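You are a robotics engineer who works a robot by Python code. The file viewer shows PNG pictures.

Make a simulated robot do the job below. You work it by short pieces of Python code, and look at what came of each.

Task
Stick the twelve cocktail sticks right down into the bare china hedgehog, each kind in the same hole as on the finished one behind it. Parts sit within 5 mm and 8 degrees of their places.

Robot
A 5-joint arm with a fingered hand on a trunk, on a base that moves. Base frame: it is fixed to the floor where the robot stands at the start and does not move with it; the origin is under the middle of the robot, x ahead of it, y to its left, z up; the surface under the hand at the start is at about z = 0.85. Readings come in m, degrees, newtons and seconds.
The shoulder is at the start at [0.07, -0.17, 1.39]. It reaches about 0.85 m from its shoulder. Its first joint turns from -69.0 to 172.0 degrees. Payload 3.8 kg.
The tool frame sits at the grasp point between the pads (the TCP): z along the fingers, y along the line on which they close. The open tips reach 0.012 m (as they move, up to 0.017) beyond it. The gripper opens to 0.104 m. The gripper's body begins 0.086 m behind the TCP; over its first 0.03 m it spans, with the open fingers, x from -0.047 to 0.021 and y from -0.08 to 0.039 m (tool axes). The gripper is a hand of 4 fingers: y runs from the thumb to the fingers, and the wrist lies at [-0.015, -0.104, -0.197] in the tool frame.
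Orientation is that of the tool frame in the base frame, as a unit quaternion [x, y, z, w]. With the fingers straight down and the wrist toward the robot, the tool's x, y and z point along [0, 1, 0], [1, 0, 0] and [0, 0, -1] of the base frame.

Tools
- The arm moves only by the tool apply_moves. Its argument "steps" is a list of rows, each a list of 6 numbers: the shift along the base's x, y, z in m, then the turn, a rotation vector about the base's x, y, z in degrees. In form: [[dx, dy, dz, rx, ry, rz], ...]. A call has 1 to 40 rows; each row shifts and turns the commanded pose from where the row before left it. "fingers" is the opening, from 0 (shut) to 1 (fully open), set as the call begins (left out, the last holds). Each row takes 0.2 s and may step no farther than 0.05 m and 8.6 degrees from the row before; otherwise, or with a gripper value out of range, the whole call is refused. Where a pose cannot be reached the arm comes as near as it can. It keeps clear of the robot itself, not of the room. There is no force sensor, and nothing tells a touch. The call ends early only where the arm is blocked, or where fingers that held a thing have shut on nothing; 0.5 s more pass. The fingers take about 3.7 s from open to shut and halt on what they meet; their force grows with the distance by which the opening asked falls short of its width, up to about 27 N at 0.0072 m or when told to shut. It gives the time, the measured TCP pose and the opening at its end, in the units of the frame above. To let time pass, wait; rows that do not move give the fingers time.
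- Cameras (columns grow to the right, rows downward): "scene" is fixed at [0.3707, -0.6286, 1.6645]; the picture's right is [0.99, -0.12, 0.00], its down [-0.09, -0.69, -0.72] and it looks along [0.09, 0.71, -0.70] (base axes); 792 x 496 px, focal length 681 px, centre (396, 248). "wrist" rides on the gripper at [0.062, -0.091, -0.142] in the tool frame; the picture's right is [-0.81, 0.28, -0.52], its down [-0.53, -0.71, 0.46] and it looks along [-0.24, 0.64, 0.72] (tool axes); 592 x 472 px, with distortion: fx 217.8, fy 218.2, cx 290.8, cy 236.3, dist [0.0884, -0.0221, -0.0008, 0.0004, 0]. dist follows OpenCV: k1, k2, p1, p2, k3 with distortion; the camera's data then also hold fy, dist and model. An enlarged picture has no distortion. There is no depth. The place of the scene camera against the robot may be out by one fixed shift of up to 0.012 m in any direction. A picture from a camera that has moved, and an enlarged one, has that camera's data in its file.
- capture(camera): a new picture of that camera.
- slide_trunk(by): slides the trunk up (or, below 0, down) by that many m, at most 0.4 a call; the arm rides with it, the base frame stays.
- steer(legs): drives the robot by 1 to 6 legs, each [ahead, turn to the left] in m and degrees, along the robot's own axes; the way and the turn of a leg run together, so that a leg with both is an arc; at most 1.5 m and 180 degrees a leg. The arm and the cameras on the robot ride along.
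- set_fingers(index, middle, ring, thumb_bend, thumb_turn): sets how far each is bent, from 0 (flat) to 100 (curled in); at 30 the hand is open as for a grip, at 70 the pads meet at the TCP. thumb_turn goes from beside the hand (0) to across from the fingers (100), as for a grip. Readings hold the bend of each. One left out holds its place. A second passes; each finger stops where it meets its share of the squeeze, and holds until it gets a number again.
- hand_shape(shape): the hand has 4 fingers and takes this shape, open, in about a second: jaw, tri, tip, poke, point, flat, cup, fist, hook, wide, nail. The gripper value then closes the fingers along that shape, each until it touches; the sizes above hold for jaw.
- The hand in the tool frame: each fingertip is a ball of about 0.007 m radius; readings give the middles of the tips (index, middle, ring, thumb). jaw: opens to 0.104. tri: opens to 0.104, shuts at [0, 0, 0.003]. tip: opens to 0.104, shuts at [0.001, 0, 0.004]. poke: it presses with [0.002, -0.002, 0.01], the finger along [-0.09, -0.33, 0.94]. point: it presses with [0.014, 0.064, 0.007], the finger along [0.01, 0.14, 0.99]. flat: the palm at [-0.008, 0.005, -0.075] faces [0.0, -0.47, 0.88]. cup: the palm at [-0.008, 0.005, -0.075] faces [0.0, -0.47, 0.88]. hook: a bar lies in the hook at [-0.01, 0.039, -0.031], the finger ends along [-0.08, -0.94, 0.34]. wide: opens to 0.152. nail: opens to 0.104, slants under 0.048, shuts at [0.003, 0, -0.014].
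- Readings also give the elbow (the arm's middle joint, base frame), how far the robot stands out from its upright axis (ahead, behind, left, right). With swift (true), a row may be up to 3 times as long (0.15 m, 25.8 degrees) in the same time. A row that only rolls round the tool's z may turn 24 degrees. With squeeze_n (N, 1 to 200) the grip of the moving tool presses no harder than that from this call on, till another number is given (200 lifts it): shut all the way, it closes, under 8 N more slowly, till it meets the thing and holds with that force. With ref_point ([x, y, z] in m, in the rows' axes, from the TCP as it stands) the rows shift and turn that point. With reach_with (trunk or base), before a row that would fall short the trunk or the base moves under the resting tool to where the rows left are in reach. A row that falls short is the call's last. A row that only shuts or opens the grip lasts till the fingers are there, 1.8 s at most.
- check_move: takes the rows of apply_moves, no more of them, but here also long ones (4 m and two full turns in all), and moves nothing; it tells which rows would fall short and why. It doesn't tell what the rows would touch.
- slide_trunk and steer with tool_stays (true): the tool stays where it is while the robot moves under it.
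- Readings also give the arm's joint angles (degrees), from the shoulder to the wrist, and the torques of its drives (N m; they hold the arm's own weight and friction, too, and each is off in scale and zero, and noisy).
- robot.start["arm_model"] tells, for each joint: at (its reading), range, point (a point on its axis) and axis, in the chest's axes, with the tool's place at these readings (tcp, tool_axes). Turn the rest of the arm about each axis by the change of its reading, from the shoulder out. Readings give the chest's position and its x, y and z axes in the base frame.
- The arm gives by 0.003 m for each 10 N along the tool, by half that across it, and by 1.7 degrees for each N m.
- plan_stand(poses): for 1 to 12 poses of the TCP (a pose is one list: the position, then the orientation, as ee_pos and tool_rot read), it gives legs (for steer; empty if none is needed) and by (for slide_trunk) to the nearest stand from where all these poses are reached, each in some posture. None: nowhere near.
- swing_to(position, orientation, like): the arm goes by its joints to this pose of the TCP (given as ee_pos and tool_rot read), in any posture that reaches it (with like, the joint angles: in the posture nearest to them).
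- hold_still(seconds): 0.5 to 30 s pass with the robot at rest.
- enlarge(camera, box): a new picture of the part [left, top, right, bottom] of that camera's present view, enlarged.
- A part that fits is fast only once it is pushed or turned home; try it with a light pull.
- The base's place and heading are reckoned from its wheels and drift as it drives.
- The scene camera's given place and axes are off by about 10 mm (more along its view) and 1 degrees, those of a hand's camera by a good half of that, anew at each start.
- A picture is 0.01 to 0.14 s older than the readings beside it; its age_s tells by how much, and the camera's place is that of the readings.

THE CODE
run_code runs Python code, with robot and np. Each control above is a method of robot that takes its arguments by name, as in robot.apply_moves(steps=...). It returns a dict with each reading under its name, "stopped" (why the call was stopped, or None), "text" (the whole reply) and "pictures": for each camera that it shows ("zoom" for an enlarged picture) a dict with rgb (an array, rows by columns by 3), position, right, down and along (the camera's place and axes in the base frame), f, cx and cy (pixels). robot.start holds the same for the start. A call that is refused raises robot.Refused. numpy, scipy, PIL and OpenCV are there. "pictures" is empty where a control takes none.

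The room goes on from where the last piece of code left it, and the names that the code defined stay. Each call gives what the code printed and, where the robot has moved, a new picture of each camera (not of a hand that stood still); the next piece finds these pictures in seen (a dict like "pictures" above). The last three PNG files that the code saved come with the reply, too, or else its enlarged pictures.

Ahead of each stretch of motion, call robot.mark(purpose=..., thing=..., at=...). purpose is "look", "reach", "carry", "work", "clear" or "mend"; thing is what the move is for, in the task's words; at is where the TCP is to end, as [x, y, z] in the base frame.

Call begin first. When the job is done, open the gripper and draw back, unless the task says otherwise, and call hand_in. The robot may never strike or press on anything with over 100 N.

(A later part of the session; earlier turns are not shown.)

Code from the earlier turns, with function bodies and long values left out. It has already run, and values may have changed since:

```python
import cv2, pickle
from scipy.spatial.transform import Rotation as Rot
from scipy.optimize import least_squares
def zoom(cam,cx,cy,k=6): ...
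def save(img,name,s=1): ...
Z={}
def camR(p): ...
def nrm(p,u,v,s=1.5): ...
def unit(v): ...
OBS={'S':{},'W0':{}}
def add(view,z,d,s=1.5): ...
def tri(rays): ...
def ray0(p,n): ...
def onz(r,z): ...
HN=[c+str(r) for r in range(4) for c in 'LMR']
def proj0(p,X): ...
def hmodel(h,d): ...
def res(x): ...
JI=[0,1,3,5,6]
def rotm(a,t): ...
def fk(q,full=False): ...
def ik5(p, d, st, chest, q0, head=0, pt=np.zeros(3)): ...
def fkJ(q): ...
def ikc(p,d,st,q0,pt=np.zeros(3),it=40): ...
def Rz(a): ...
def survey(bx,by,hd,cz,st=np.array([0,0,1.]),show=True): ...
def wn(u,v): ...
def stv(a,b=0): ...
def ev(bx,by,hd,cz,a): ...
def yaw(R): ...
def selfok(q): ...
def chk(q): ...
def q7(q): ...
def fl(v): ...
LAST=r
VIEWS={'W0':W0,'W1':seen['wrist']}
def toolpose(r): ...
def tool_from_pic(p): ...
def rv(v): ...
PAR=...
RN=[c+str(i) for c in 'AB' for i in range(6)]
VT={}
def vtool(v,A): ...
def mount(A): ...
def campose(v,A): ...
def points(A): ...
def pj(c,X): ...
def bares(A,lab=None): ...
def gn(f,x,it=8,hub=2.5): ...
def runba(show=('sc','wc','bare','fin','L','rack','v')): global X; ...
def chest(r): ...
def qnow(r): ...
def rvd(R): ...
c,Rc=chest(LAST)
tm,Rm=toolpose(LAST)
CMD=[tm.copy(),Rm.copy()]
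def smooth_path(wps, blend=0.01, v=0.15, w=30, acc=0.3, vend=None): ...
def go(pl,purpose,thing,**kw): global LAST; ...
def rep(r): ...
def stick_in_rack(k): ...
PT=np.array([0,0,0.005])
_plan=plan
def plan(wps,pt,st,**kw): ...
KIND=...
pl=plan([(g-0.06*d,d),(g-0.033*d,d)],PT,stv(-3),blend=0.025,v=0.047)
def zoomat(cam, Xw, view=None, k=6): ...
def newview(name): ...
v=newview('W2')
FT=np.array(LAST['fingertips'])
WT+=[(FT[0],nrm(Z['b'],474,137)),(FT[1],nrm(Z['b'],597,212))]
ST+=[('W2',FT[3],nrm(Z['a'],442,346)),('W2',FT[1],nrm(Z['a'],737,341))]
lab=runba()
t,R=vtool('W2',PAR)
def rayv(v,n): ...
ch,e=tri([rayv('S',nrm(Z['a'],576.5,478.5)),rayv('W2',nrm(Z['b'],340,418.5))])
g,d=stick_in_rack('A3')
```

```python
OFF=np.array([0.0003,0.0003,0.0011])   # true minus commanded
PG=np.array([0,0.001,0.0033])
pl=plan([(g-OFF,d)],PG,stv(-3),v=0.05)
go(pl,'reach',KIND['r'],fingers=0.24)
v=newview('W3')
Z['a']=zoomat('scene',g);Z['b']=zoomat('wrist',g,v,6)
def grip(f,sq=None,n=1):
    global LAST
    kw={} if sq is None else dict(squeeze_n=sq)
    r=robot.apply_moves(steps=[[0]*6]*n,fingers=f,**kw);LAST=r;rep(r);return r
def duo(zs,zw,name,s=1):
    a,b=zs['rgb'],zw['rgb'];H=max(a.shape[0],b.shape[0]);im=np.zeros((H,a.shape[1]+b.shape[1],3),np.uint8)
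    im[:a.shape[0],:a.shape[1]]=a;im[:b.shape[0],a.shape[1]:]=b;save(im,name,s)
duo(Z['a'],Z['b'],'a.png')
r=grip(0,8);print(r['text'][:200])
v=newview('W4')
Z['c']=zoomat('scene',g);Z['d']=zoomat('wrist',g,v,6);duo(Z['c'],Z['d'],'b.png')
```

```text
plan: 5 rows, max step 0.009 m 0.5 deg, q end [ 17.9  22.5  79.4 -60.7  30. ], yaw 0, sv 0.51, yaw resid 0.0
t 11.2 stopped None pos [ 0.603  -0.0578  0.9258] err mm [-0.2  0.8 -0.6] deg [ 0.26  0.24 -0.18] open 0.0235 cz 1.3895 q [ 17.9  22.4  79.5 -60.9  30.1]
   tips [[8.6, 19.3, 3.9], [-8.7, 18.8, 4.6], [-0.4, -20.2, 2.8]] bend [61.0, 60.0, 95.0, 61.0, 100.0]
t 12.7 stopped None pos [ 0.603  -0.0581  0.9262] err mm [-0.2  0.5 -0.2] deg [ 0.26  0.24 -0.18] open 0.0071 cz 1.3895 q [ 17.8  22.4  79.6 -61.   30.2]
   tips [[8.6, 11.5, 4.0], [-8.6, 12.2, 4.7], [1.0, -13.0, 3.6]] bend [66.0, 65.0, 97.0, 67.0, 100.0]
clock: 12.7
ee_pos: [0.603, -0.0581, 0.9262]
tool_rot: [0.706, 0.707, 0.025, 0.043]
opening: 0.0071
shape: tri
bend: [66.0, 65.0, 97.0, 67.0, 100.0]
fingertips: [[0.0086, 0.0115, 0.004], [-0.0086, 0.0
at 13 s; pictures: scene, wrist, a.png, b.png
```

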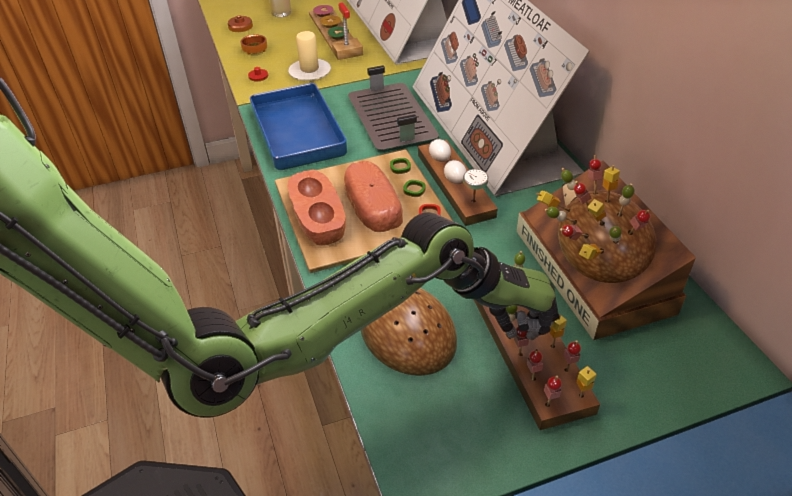

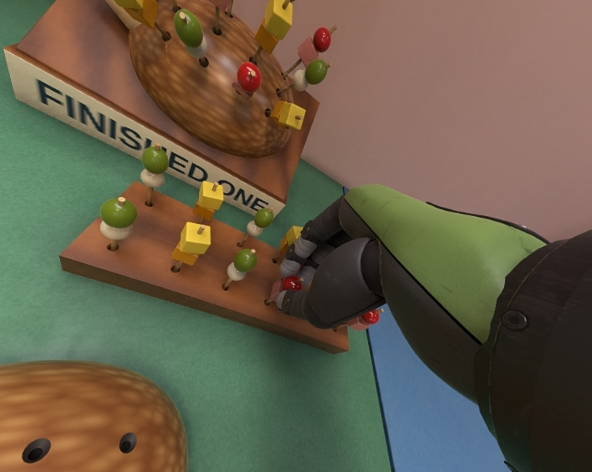

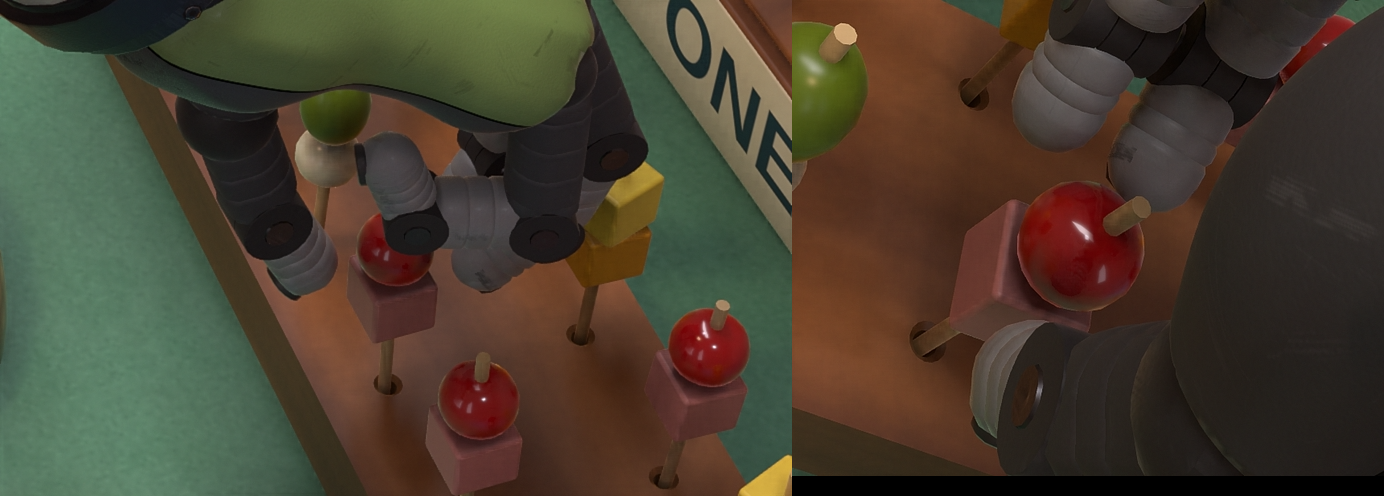

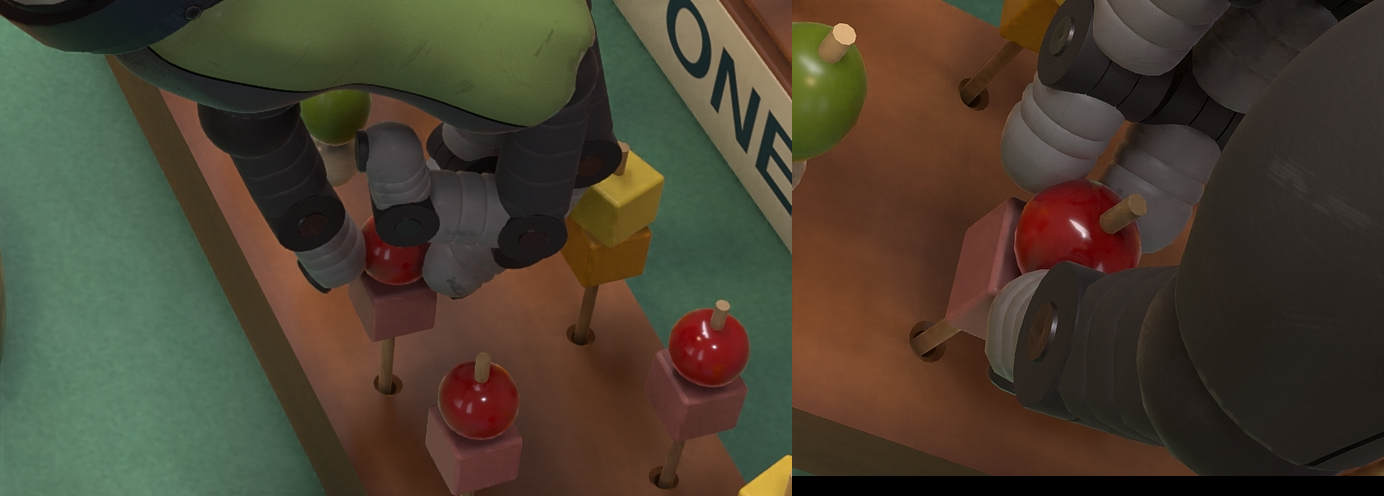

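```python
PATTERN=dict(L0='y',M0='g',R0='r',L1='g',M1='r',R1='y',L2='r',M2='y',R2='g',L3='y',M3='g',R3='r')
RACK=dict(A0='g',A1='y',A2='g',A3='r',A4='r',A5='r',B0='g',B1='y',B2='g',B3='y',B4='r',B5='y')
INRACK=set(RN);PLACED=set()
def stick_balls(top,d,kind,L=0.083):
    r1,r2=dict(r=(0.009,0.012),g=(0.0095,0.0075),y=(0.012,0.012))[kind]
    return [(top+0.0147*d,r1),(top+0.03*d,r2),(top+0.0015*d,0.002)]+[(top+s*d,0.002) for s in np.arange(L-0.0015,0.04,-0.005)]
def obstacles(skip=()):
    O=[]
    for k in INRACK:
        if k not in skip:
            g,d=stick_in_rack(k);O+=[(k,)+b for b in stick_balls(X['t'+k],d,RACK[k],0.063)]
    for k in PLACED:
        if k not in skip: O+=[(k,)+b for b in stick_balls(X[k]+0.0617*X['d'+k],-X['d'+k],PATTERN[k],0.062)]
    for k in HN: O+=[('fin'+k,)+b for b in stick_balls(X['g'+k],unit(X['f'+k]-X['g'+k]),PATTERN[k],0.04)]
    return [o[0] for o in O],np.array([o[1] for o in O]),np.array([o[2] for o in O])
def hand_balls(op):
    e=(op-0.024)/2*1e3;B=[]
    for x in (8.6,-8.7): B+=[(x,19+e,4.3,7.5),(x,26+e,0,7.5),(x,33+.85*e,-5,9),(x,37+.7*e,-16,8.5),(x,41+.5*e,-28,9.5),(x,30,-60,13)]
    B+=[(-28,28,-27,9.5),(-27,14,-29,8.5),(-27,0,-30,9),(-25,-7,-55,8),(0,-20-e,3,8),(0,-27-.8*e,-13,9.5),(0,-34-.5*e,-28,9),(0,-42,-42,12),(-10,-35,-75,28),(-15,5,-85,32),(-15,-50,-125,38),(-15,-104,-197,50),(62,-91,-142,30)]
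    B=np.array(B)*1e-3;return B[:,:3],B[:,3]
def clearance(pl,op,held=None,skip=(),first=0,last=0):
    nm,OP,OR=obstacles(skip);HP,HR=hand_balls(op);lb=['hand']*len(HR)
    if held is not None:
        sb=stick_balls(*held);HP=np.r_[HP,[b[0] for b in sb]];HR=np.r_[HR,[b[1] for b in sb]];lb+=['stick']*len(sb)
    best={};ps=pl['poses'];Rb=rv([0,0,PAR['bare'][3]]);cb=np.r_[PAR['bare'][:2],0.862];ax=np.array([0.062,0.085,0.05])
    for i in range(len(ps)-1):
        for s in (0.25,0.5,0.75,1):
            Wp=(1-s)*(HP@ps[i][1].T+ps[i][0])+s*(HP@ps[i+1][1].T+ps[i+1][0])
            Dm=np.linalg.norm(Wp[:,None]-OP[None],axis=2)-HR[:,None]-OR[None]
            for j in np.where(Dm.min(0)<0.02)[0]:
                a=Dm[:,j].argmin();key=lb[a]+'-'+nm[j];best[key]=min(best.get(key,(9,)),(Dm[a,j],i))
            if i<len(ps)-1-last:
                u=(Wp-cb)@Rb;rr=np.linalg.norm(u/ax,axis=1);dd=np.linalg.norm(u,axis=1)*(1-1/rr)-HR
                a=dd.argmin();key=lb[a]+'-dome';best[key]=min(best.get(key,(9,)),(dd[a],i))
    print('clear mm',[(k,round(v[0]*1e3,1),v[1]) for k,v in sorted(((k,(float(v[0]),v[1])) for k,v in best.items()),key=lambda a:a[1])[:5]])
INRACK.discard('A3')
st=stv(-3);TIP=PG+0.068*st
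tip0=CMD[0]+CMD[1]@TIP;d0=CMD[1]@st
h,u=X['R0']-OFF,X['dR0']
pl=plan([(tip0-0.05*d0,d0,0.05),(np.array([0.535,-0.02,0.95]),unit(d0*0.6-u*0.4)),(h+0.05*u,-u),(h+0.014*u,-u,0.06)],TIP,st,blend=[(0.02,0.03),0.05,0.025],v=0.13,w=25)
clearance(pl,0.01,(PG-0.0147*st,st,'r'))
go(pl,'carry',KIND['r'])
def look(k,ds=0.03):
    global nv
    nv+=1;v=newview('W%d'%nv);c=X[k]+ds*X['d'+k]
    Z['s']=zoomat('scene',c);Z['w']=zoomat('wrist',c,v,6);Z['v']=v
    save(Z['s']['rgb'],'s.png',1.5);save(Z['w']['rgb'],'w.png',1.5);return v
nv=4
v=look('R0')
```

```text
plan: 19 rows, max step 0.022 m 7.0 deg, q end [ 39.4  -0.2  65.6 -98.1 -26.2], yaw 55, sv 0.33, yaw resid 0.0
clear mm [('hand-B3', 10.5, 0), ('stick-dome', 12.0, 18), ('hand-A4', 18.0, 0), ('hand-dome', 90.9, 0)]
t 17.2 stopped None pos [0.484  0.1218 0.9685] err mm [0.2 0.5 1.2] deg [ 0.14 -0.08 -0.03] open 0.0073 cz 1.3895 q [ 39.3  -0.3  66.  -98.3 -26.2]
   tips [[8.6, 11.5, 4.0], [-9.3, 12.3, 3.3], [-0.1, -12.3, 3.9]] bend [66.0, 66.0, 100.0, 67.0, 100.0]
at 17 s; pictures: scene, wrist, s.png, w.png
```

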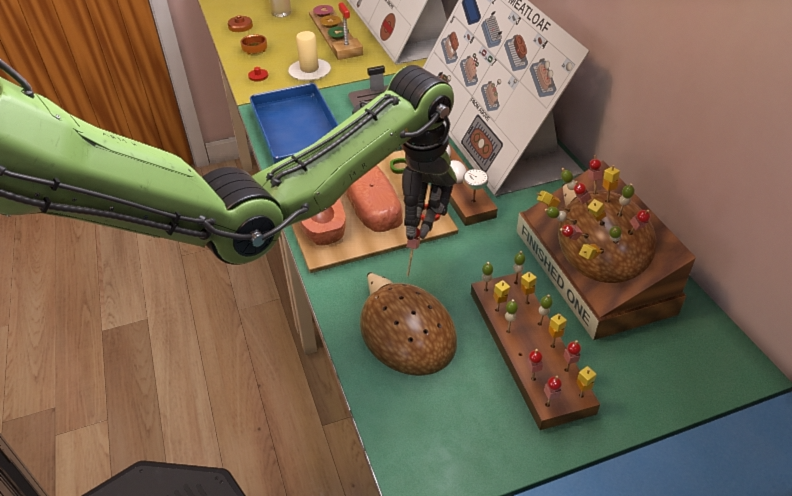

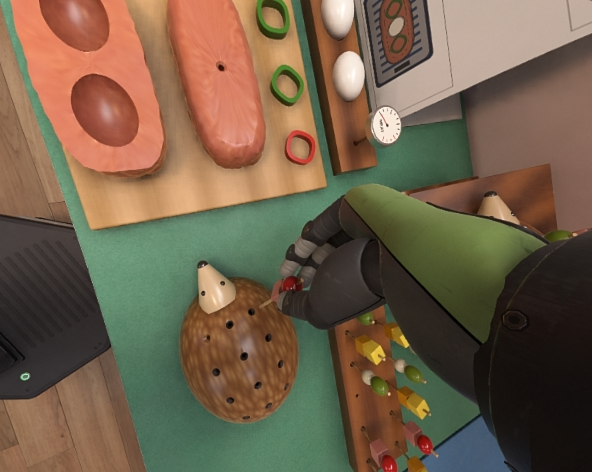

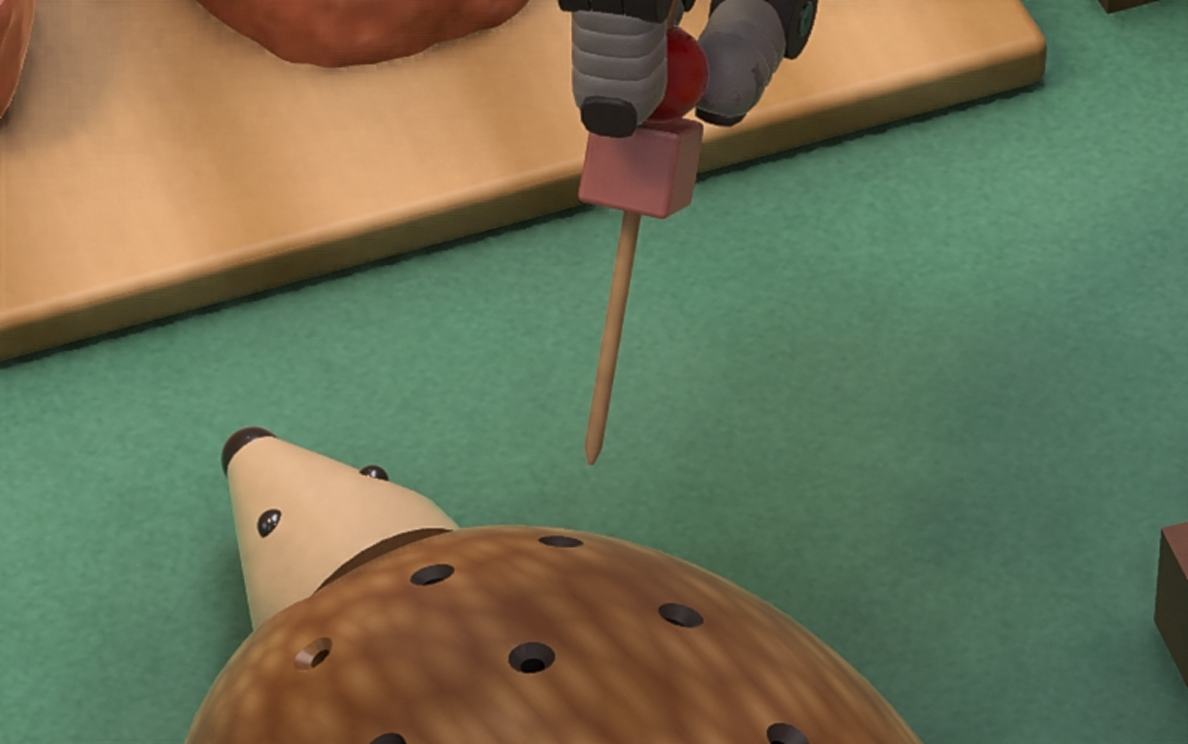

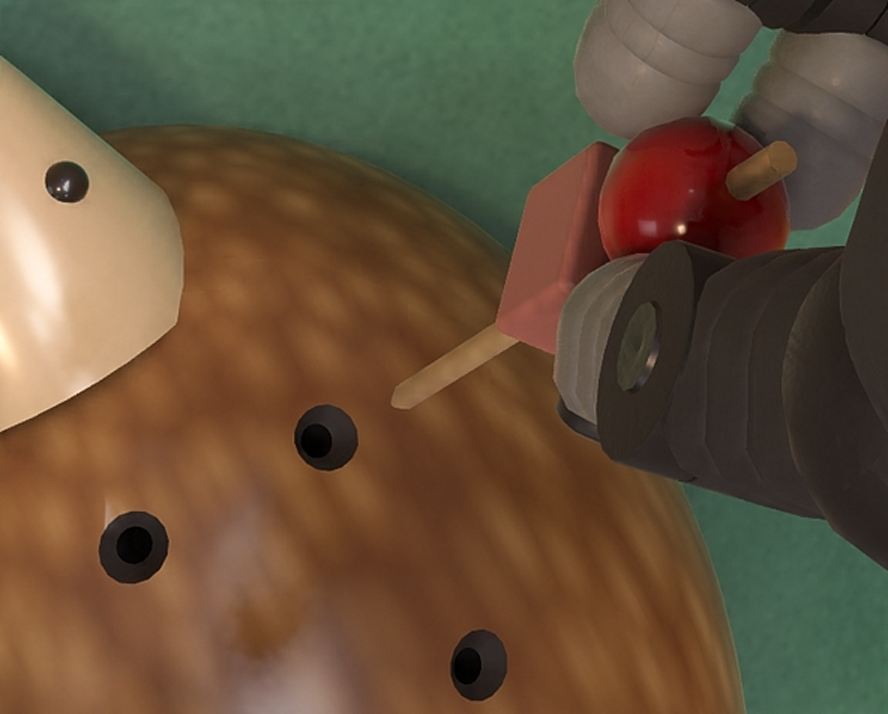

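```python
def topx(z,view,Xw,s=1):
    n=pj(campose(view,PAR),Xw);return np.array([z['cx']+z['f']*n[0],z['cy']+z['f']*n[1]])*s
def find_holes(z,view,keys,win=28):
    im=cv2.GaussianBlur(z['rgb'].astype(np.float32),(0,0),0.8);out={};c=campose(view,PAR)
    red=(im[...,0]-im[...,2])
    for k in keys:
        p=topx(z,view,X[k]);dist=(c[1].T@(X[k]-c[0]))[2];rad=0.0039*z['f']/dist
        if unit(c[0]-X[k])@X['d'+k]<0.25: continue
        m=int(rad*1.5+win);x0,y0=int(p[0])-m,int(p[1])-m
        if min(p)<rad or p[0]>im.shape[1]-rad or p[1]>im.shape[0]-rad: continue
        x0=max(x0,0);y0=max(y0,0);sub=red[y0:int(p[1])+m,x0:int(p[0])+m];br=im[y0:int(p[1])+m,x0:int(p[0])+m,0]
        bg=np.median(sub);mask=((sub<(bg+8)/2)&(br<np.median(br)*0.9)).astype(np.uint8)
        cs,_=cv2.findContours(mask,cv2.RETR_EXTERNAL,cv2.CHAIN_APPROX_NONE)
        cs=[a for a in cs if len(a)>20]
        if not cs: continue
        a=max(cs,key=cv2.contourArea);(ex,ey),(w,h_),an=cv2.fitEllipse(a)
        q=(a[:,0]-[ex,ey])@rv([0,0,np.radians(an)])[:2,:2];e=(np.linalg.norm(q/[w/2,h_/2],axis=1)-1)*w/2
        if np.sqrt(np.mean(e**2))<0.6 and 0.8<h_/2/rad<1.7: out[k]=(x0+ex+0.5,y0+ey+0.5)
    return out
def empty_holes(): return [k for k in HN if k not in PLACED and k!='L0']
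def wrist_holes(v):
    ob={}
    for kk in ('M1','M3'):
        z=zoomat('wrist',X[kk]*0.75+0.25*X['M'+str(int(kk[1])-1)],v,5)
        for k,p in find_holes(z,v,empty_holes()).items(): ob.setdefault(k,[]).append(nrm(z,*p,1))
    return {k:np.mean(a,0) for k,a in ob.items()}
print({k:np.array(p)*1.5 for k,p in find_holes(Z['w'],v,empty_holes()).items()})
print({k:np.array(p)*1.5 for k,p in find_holes(Z['bare'],'S',empty_holes()).items()})
OBS[v]=wrist_holes(v);print(OBS[v].keys())
Z['c']=zoomat('wrist',X['tA3']+[0.02,0.01,-0.02],v,3.2);save(Z['c']['rgb'],'c.png',2)
print({k:topx(Z['c'],v,X['t'+k],2).round() for k in RN})
```

```text
{'M0': array([133.6189, 547.5371]), 'R0': array([326.2399, 437.7408]), 'R1': array([478.8803, 665.2437])}
{'L1': array([386.9148, 313.3817]), 'M1': array([533.6058, 217.7157]), 'L2': array([491.0827, 443.9257]), 'M2': array([644.2817, 351.4242]), 'R2': array([790.8192, 300.8308]), 'L3': array([618.0636, 595.4798]), 'M3': array([753.8701, 522.166 ]), 'R3': array([875.7857, 468.5807])}
dict_keys(['M0', 'R0', 'L1', 'M1', 'R1', 'M2', 'R2', 'L2'])
{'A0': array([493.,   8.]), 'A1': array([558., 241.]), 'A2': array([582., 452.]), 'A3': array([593., 714.]), 'A4': array([628., 958.]), 'A5': array([ 693., 1183.]), 'B0': array([ 739., -126.]), 'B1': array([743., 122.]), 'B2': array([808., 372.]), 'B3': array([830., 567.]), 'B4': array([865., 812.]), 'B5': array([ 873., 1060.])}
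at 17 s; pictures: c.png
```

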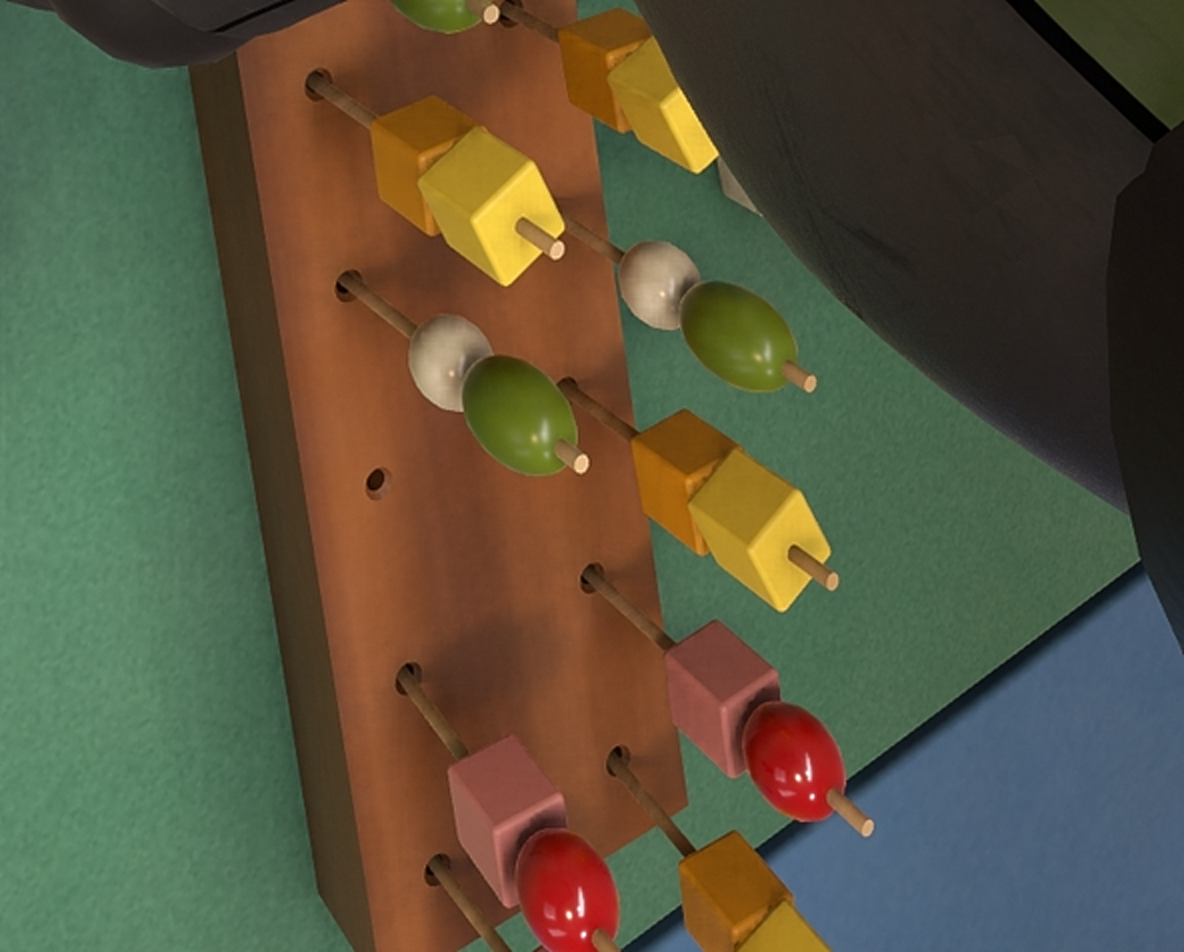

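```python
add(v,Z['c'],dict(tA0=(491.5,13.5),tA1=(557,249.5),tA2=(581.5,463),tB2=(810,383),tB3=(832,580.5),tB4=(867.5,826),hA1=(318,84),hA2=(348,286),hA3=(378,483),hA4=(408,679),hA5=(438,870),hB4=(591,578),hB5=(617.5,761)),2)
lab=runba(('sc','wc','bare','L','v'))
P,D=hmodel(PAR['h'],PAR['d']);print({k:np.degrees(np.arctan(D[k][:2]/D[k][2])).round(1) for k in ('R0','R1','R2','R3')})
def stickfit(k,s_tip,s_sh,w_tip,w_top,Ls=None,s=1.5,s_top=None):
    v=Z['v'];cS=campose('S',PAR);cW=campose(v,PAR);t,R=vtool(v,PAR)
    def f(x):
        tip,top=x[:3],x[3:];r=[]
        if s_tip: r+=list((pj(cS,tip)-nrm(Z['s'],*s_tip,s))/0.00015)
        if s_top: r+=list((pj(cS,top)-nrm(Z['s'],*s_top,s))/0.00015)
        if s_sh:
            a,b=pj(cS,tip),pj(cS,top);e=unit(b-a);w=nrm(Z['s'],*s_sh,s)-a;r.append((e[0]*w[1]-e[1]*w[0])/0.00015)
        a,b=pj(cW,tip),pj(cW,top);e=unit(b-a);w=nrm(Z['w'],*w_tip,s)-a
        r+=[(e[0]*w[1]-e[1]*w[0])/0.0006,e@w/0.0015]
        r+=list((pj(cW,top)-nrm(Z['w'],*w_top,s))/0.0006)
        if Ls: r.append((np.linalg.norm(top-tip)-Ls)/0.0002)
        return r
    s_=least_squares(f,np.r_[t+R@TIP,t+R@(TIP-0.083*st)],x_scale=1e-3)
    tip,top=s_.x[:3],s_.x[3:];dd=unit(tip-top);u=X['d'+k];w=tip-X[k]
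    print('res',s_.fun.round(1),'len %.4f'%np.linalg.norm(top-tip),'gap %.4f'%(w@u),'lat mm',((w-(w@u)*u)*1e3).round(2),'angle %.2f'%np.degrees(np.arccos(-dd@u)))
    print('in tool tip',R.T@(tip-t),'dir',R.T@dd,'item',R.T@(top+0.0147*dd-t),'true-cmd',((t-CMD[0])*1e3).round(2),rvd(R@CMD[1].T).round(2))
    return tip,dd
tip,dd=stickfit('R0',(591.3,464),(631.5,220),(395,403.5),(781,158.5))
```

```text
rms 0.5483465465084387 big {}
sc [-0.0018 -0.0053 -0.0084  0.0186  0.0216 -0.0121] +- [0.0022 0.002  0.0021 0.0009 0.0015 0.0026]
wc [ 0.0037  0.005  -0.006   0.0087  0.0085  0.0081] +- [0.0004 0.0004 0.0006 0.0016 0.0013 0.0026]
bare [0.4578 0.0269 0.9105 0.4066] +- [0.0005 0.0005 0.0006 0.0026]
L [0.0617] +- [0.0002]
vW0 [-0.0036 -0.0045  0.0001 -0.0004 -0.0006 -0.011 ] +- [0.0013 0.0013 0.0005 0.0014 0.0015 0.002 ]
vW1 [ 0.0006  0.0001  0.0006 -0.      0.0022  0.0002] +- [0.0005 0.0005 0.0004 0.0012 0.0012 0.0012]
vW2 [-0.0009 -0.     -0.0001  0.0017 -0.     -0.0012] +- [0.0005 0.0005 0.0004 0.0014 0.0014 0.0013]
vW5 [ 0.0004 -0.     -0.0006  0.0015 -0.0001  0.0023] +- [0.0006 0.0006 0.0004 0.0015 0.0015 0.0013]
{'R0': array([27.9, 22.5]), 'R1': array([27.8,  7.2]), 'R2': array([27.9, -7. ]), 'R3': array([ 27.8, -22.2])}
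res [-0.  0.  0. -0. -0.  0.  0.] len 0.0835 gap 0.0140 lat mm [ 2.54 -0.16 -0.73] angle 1.74
in tool tip [-0.0017 -0.002   0.0717] dir [-0.017  -0.0296  0.9994] item [-0.0005 -0.      0.0029] true-cmd [0.54 0.56 1.41] [ 0.07 -0.08  0.16]
at 17 s; pictures: none, as the robot has not moved
```

```python
def hold(tip,dd):
    global HPT,HST
    HPT=CMD[1].T@(tip-CMD[0]);HST=CMD[1].T@dd
hold(tip,dd)
k='R0';h,u=X[k],X['d'+k]
pl=plan([(h+0.005*u,-u),(h+0.001*u,-u)],HPT,HST,blend=0.003,v=0.025)
go(pl,'carry',KIND['r'])
v=look('R0',0.025)
```

```text
plan: 3 rows, max step 0.005 m 0.8 deg, q end [ 38.8   0.1  64.3 -97.7 -25.3], yaw 54, sv 0.33, yaw resid -0.0
t 18.2 stopped None pos [0.4797 0.116  0.9567] err mm [0.  0.4 0.3] deg [0.11 0.12 0.16] open 0.0073 cz 1.3895 q [ 38.7   0.   64.6 -97.8 -25.4]
   tips [[8.6, 11.5, 4.0], [-9.3, 12.3, 3.3], [-0.1, -12.3, 3.9]] bend [66.0, 66.0, 100.0, 67.0, 100.0]
at 18 s; pictures: scene, wrist, s.png, w.png
```

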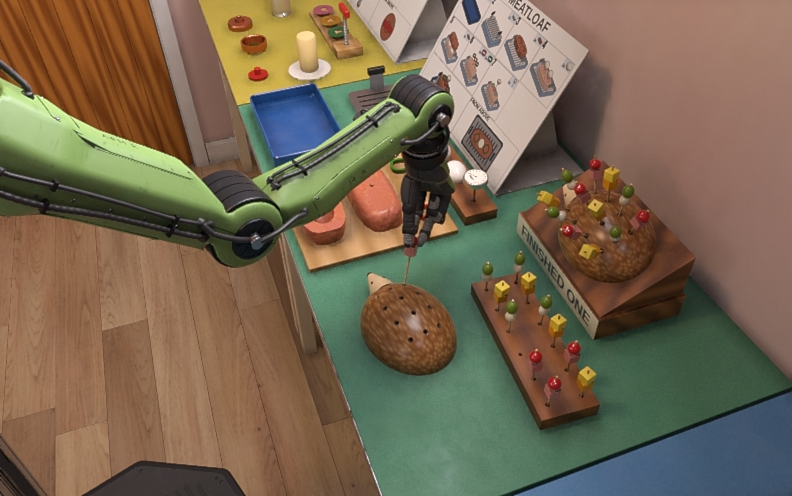

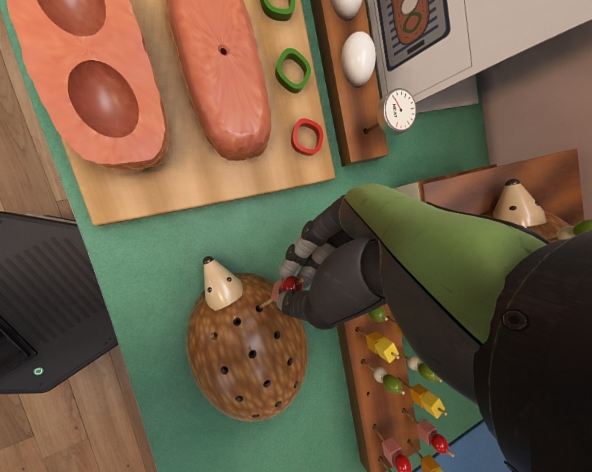

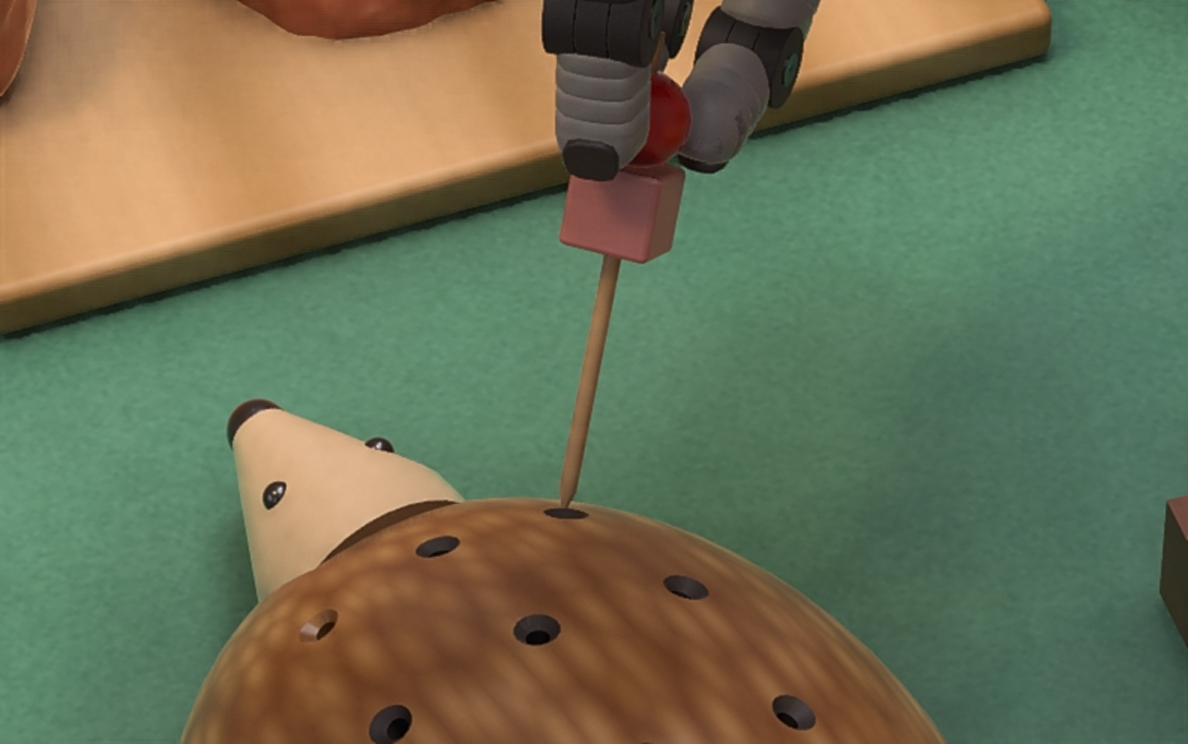

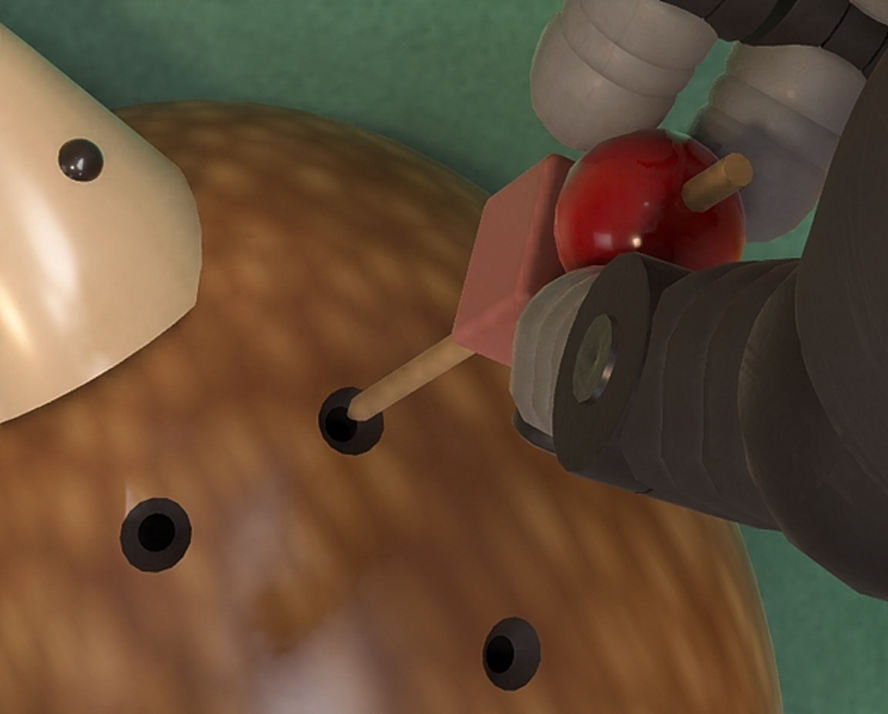

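```python
def locate(v,extra=None,auto=True):
    ob=wrist_holes(v) if auto else {}
    if extra: ob.update({k:nrm(Z['w'],*p) for k,p in extra.items()})
    def f(e):
        A=dict(PAR);A['v'+v]=e;c=campose(v,A)
        return np.concatenate([(pj(c,X[k])-n)/0.0005 for k,n in ob.items()]+[e/np.array([.0008]*3+[.002]*3)])
    s_=least_squares(f,np.zeros(6),x_scale=1e-3);VT[v]=vtool(v,{'v'+v:s_.x})
    print('locate',list(ob),(s_.x*1e3).round(1),'rms %.2f'%np.sqrt(np.mean(s_.fun**2)))
locate(v,dict(R0=(351,420.5)))
tip,dd=stickfit('R0',(565.5,506),(611,262),(351,415.5),(737.5,170.5),0.0835)
hold(tip,dd)
pl=plan([(h-0.003*u,-u),(h-0.0225*u,-u)],HPT,HST,blend=0.002,v=0.02)
go(pl,'work',KIND['r'])
v=look('R0',0.025)
```

```text
locate ['M0', 'L1', 'M1', 'R1', 'M2', 'R2', 'L2', 'R0'] [-0.2  0.5  0.6 -0.9 -0.   0. ] rms 0.39
res [-0.3 -0.3 -0.6 -0.1 -0.1 -0.3  0.   0.3] len 0.0836 gap 0.0011 lat mm [-0.4   0.43 -0.12] angle 0.04
in tool tip [-0.0016 -0.0022  0.0714] dir [-0.0172 -0.0295  0.9994] item [-0.0004 -0.0002  0.0026] true-cmd [0.22 0.97 1.05] [ 0.12 -0.02  0.3 ]
plan: 7 rows, max step 0.003 m 0.2 deg, q end [ 35.9   0.8  65.7 -95.9 -24.7], yaw 53, sv 0.33, yaw resid -0.0
t 19.9 stopped None pos [0.4729 0.1049 0.9382] err mm [-0.9  1.2  1.3] deg [0.08 0.17 0.09] open 0.0073 cz 1.3895 q [ 35.9   0.6  65.8 -96.1 -24.7]
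   tips [[8.6, 11.5, 4.0], [-9.3, 12.3, 3.3], [-0.1, -12.3, 3.9]] bend [66.0, 66.0, 100.0, 67.0, 100.0]
at 20 s; pictures: scene, wrist, s.png, w.png
```

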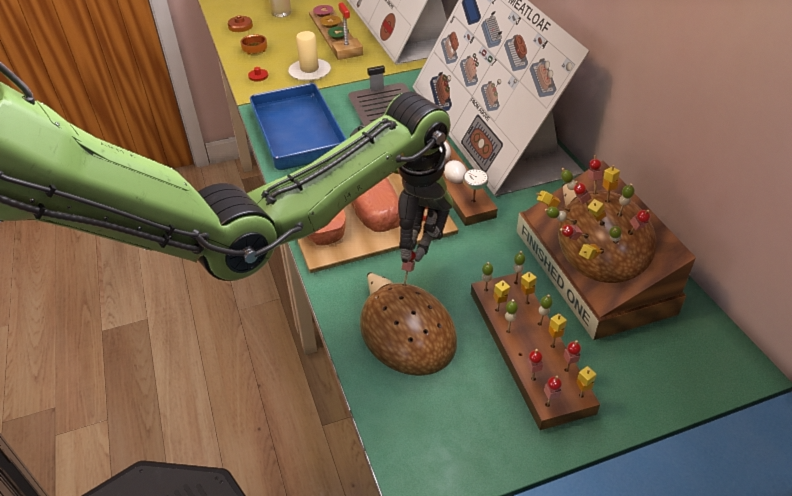

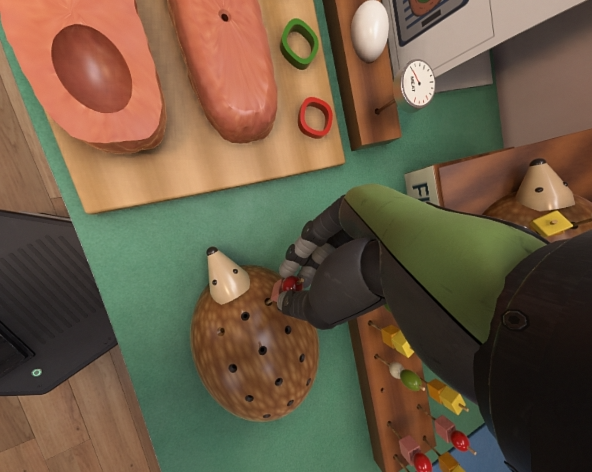

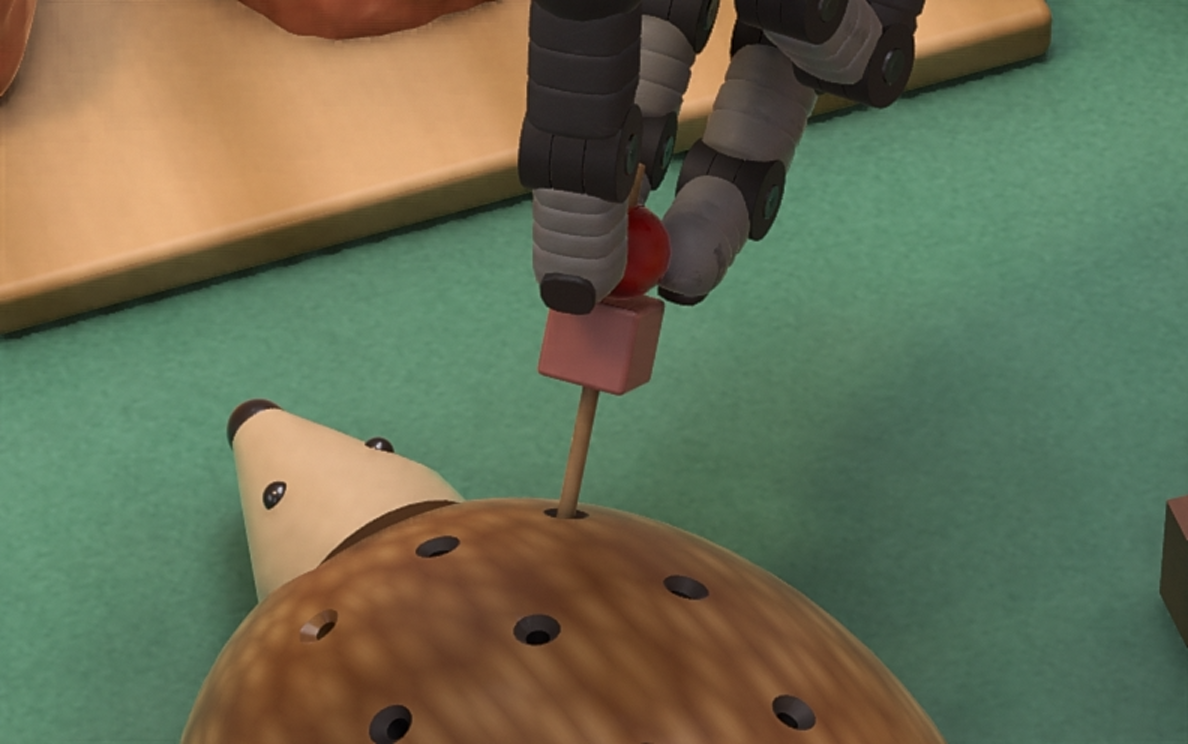

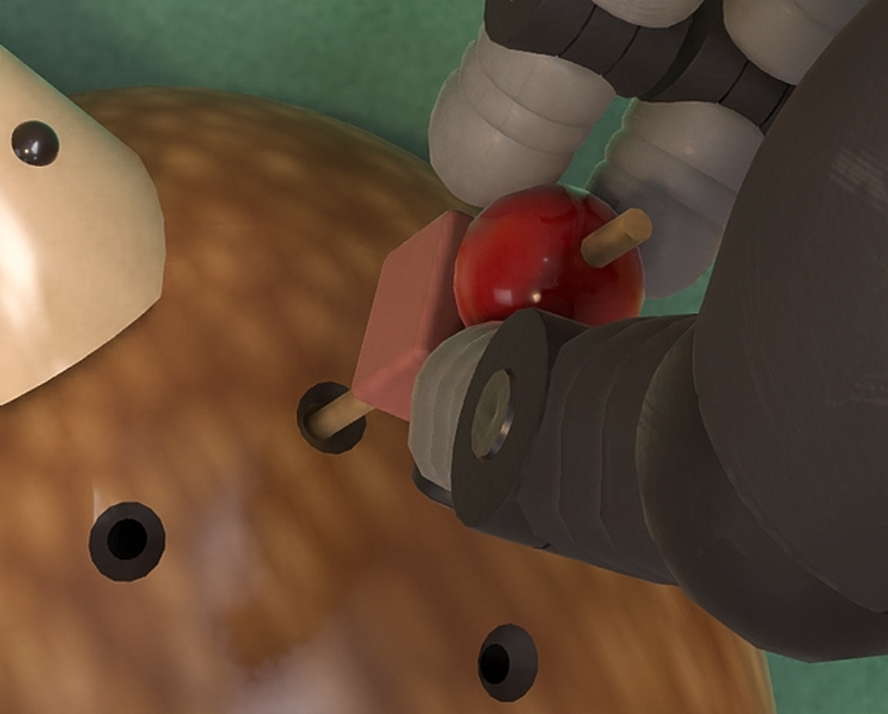

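```python
def protr(k,s_top,w_top,s=1.5):
    p,e=tri([rayv('S',nrm(Z['s'],*s_top,s)),rayv(Z['v'],nrm(Z['w'],*w_top,s))]);w=p-X[k];u=X['d'+k]
    print('out %.4f'%(w@u),'lat',((w-(w@u)*u)*1e3).round(1),'miss',round(e[0]*2e3,2))
locate(v,dict(R0=(332,417.5)))
protr('R0',(638,165),(637,226))
print(topx(Z['s'],'S',h+0.0617*u,1.5),LAST['joint torques'])
s0,w0=Z['s'],Z['w']
pl=plan([(h-0.0245*u,-u)],HPT,HST,v=0.006)
go(pl,'work',KIND['r']);print(LAST['joint torques'])
v=look('R0',0.025)
s1,w1=Z['s'],Z['w']
def crop(z,view,Xw,w=110,hh=170):
    p=topx(z,view,Xw).astype(int);im=np.pad(z['rgb'],((300,300),(300,300),(0,0)));return im[300+p[1]-hh:300+p[1]+hh,300+p[0]-w:300+p[0]+w]
import os
def only(name,img,s=1):
    for f_ in ('s.png','w.png'):
        if os.path.exists(f_): os.remove(f_)
    save(img,name,s)
only('c.png',np.hstack([crop(s0,'S',h+0.03*u),crop(s1,'S',h+0.03*u)]),2)
```

```text
locate ['M0', 'L1', 'M1', 'R1', 'M2', 'R2', 'L2', 'R0'] [ 0.2 -0.7  1.  -1.1  0.4  1.8] rms 0.50
out 0.0614 lat [ 0.6  0.  -0.2] miss 0.44
[633.5012 163.4965] [9.09, -0.06, 0.38, 3.87, 0.07, 0.06, 0.0]
plan: 2 rows, max step 0.001 m 0.0 deg, q end [ 35.7   0.9  65.8 -95.7 -24.7], yaw 53, sv 0.34, yaw resid -0.0
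t 20.6 stopped None pos [0.4741 0.1037 0.9374] err mm [0.8 1.  2.2] deg [0.07 0.11 0.19] open 0.0082 cz 1.3895 q [ 35.9   0.7  65.8 -96.  -24.8]
   tips [[9.5, 10.8, 3.4], [-8.9, 10.6, 3.9], [-0.1, -12.3, 3.9]] bend [67.0, 67.0, 100.0, 67.0, 100.0]
[7.75, 0.66, 0.32, 3.38, 0.0, -0.39, -0.11]
at 21 s; pictures: scene, wrist, c.png
```

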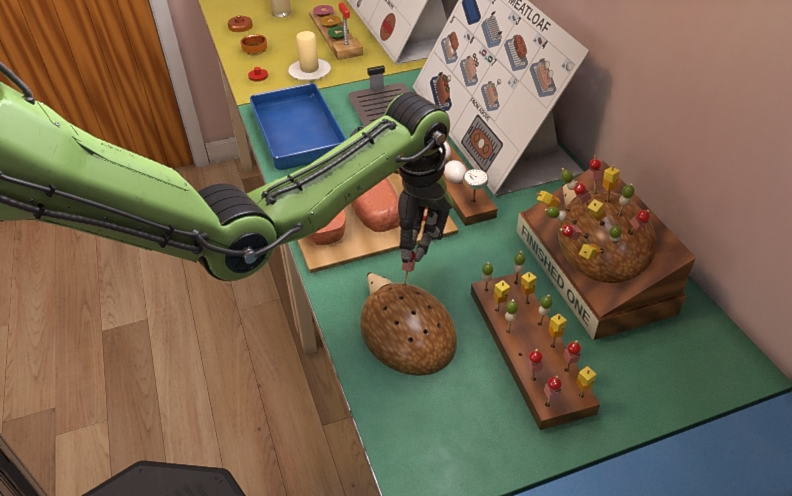

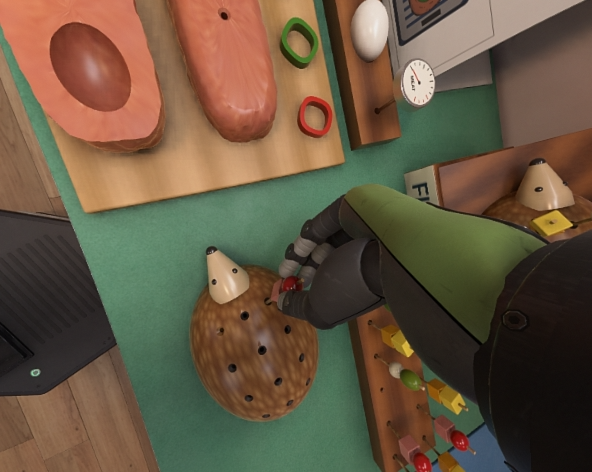

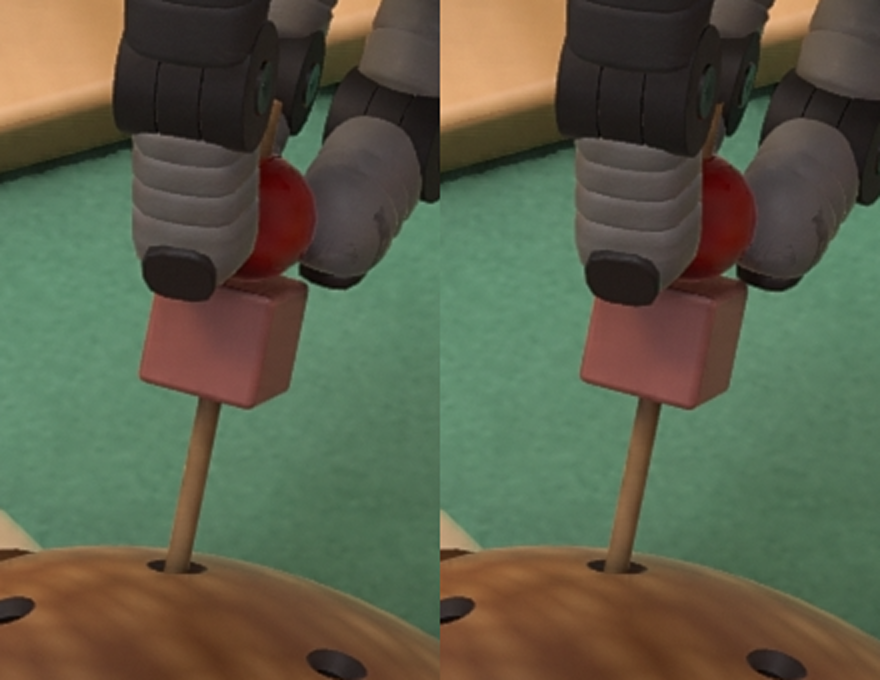

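```python
def look(k,ds=0.03,sv=True):
    global nv
    nv+=1;v=newview('W%d'%nv);c=X[k]+ds*X['d'+k]
    Z['s']=zoomat('scene',c);Z['w']=zoomat('wrist',c,v,6);Z['v']=v
    if sv: save(Z['s']['rgb'],'s.png',1.5);save(Z['w']['rgb'],'w.png',1.5)
    return v
pl=plan([(h-0.0200*u,-u)],HPT,HST,v=0.01)
go(pl,'work',KIND['r']);print(LAST['joint torques'])
v=look('R0',0.025,False);s2,w2=Z['s'],Z['w']
save(np.hstack([crop(s1,'S',h+0.03*u),crop(s2,'S',h+0.03*u)]),'c.png',2)
```

```text
plan: 3 rows, max step 0.002 m 0.1 deg, q end [ 36.2   0.8  65.6 -96.1 -24.7], yaw 53, sv 0.34, yaw resid -0.1
t 21.3 stopped None pos [0.4744 0.1055 0.9389] err mm [-0.1  0.6 -0.1] deg [-0.05  0.17  0.04] open 0.0081 cz 1.3894 q [ 36.1   0.7  65.7 -96.2 -24.7]
   tips [[9.5, 10.8, 3.4], [-8.9, 10.6, 3.9], [-0.1, -12.3, 3.9]] bend [67.0, 67.0, 100.0, 67.0, 100.0]
[9.68, -0.01, 0.17, 4.68, 0.02, 0.14, 0.08]
at 21 s; pictures: scene, wrist, c.png
```

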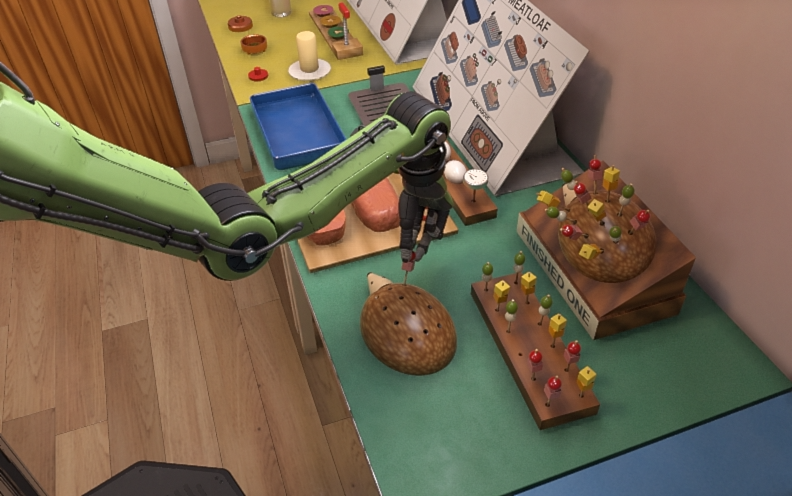

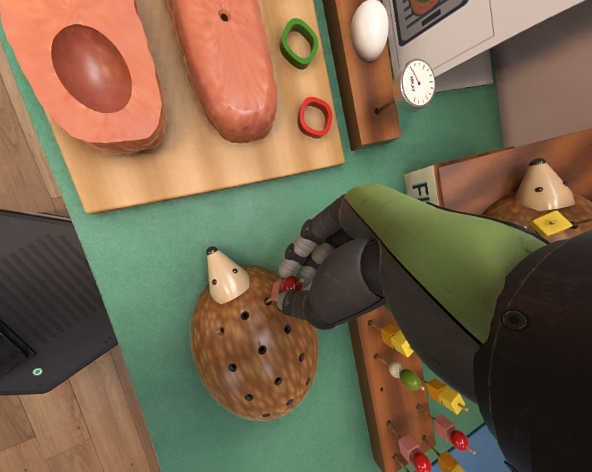

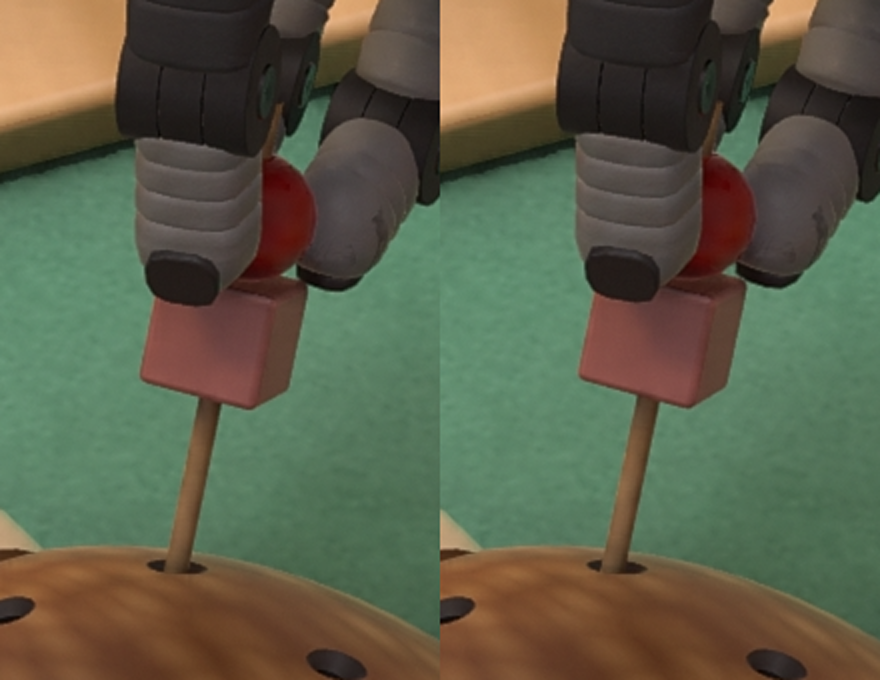

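```python
pl=plan([(h-0.0170*u,-u)],HPT,HST,v=0.01)
go(pl,'work',KIND['r']);print(LAST['joint torques'])
v=look('R0',0.025,False);s3,w3=Z['s'],Z['w']
save(np.hstack([crop(s2,'S',h+0.03*u),crop(s3,'S',h+0.03*u)]),'c.png',2)
```

```text
plan: 2 rows, max step 0.002 m 0.1 deg, q end [ 36.6   0.6  65.4 -96.4 -24.9], yaw 53, sv 0.33, yaw resid 0.1
t 22.0 stopped None pos [0.4741 0.1077 0.9416] err mm [-1.2  1.3  0.1] deg [0.03 0.1  0.02] open 0.0081 cz 1.3895 q [ 36.5   0.6  65.6 -96.5 -24.7]
   tips [[9.5, 10.8, 3.4], [-8.9, 10.6, 3.9], [-0.1, -12.3, 3.9]] bend [67.0, 67.0, 100.0, 67.0, 100.0]
[10.41, -0.29, 0.62, 4.44, 0.04, 0.13, 0.05]
at 22 s; pictures: scene, wrist, c.png
```

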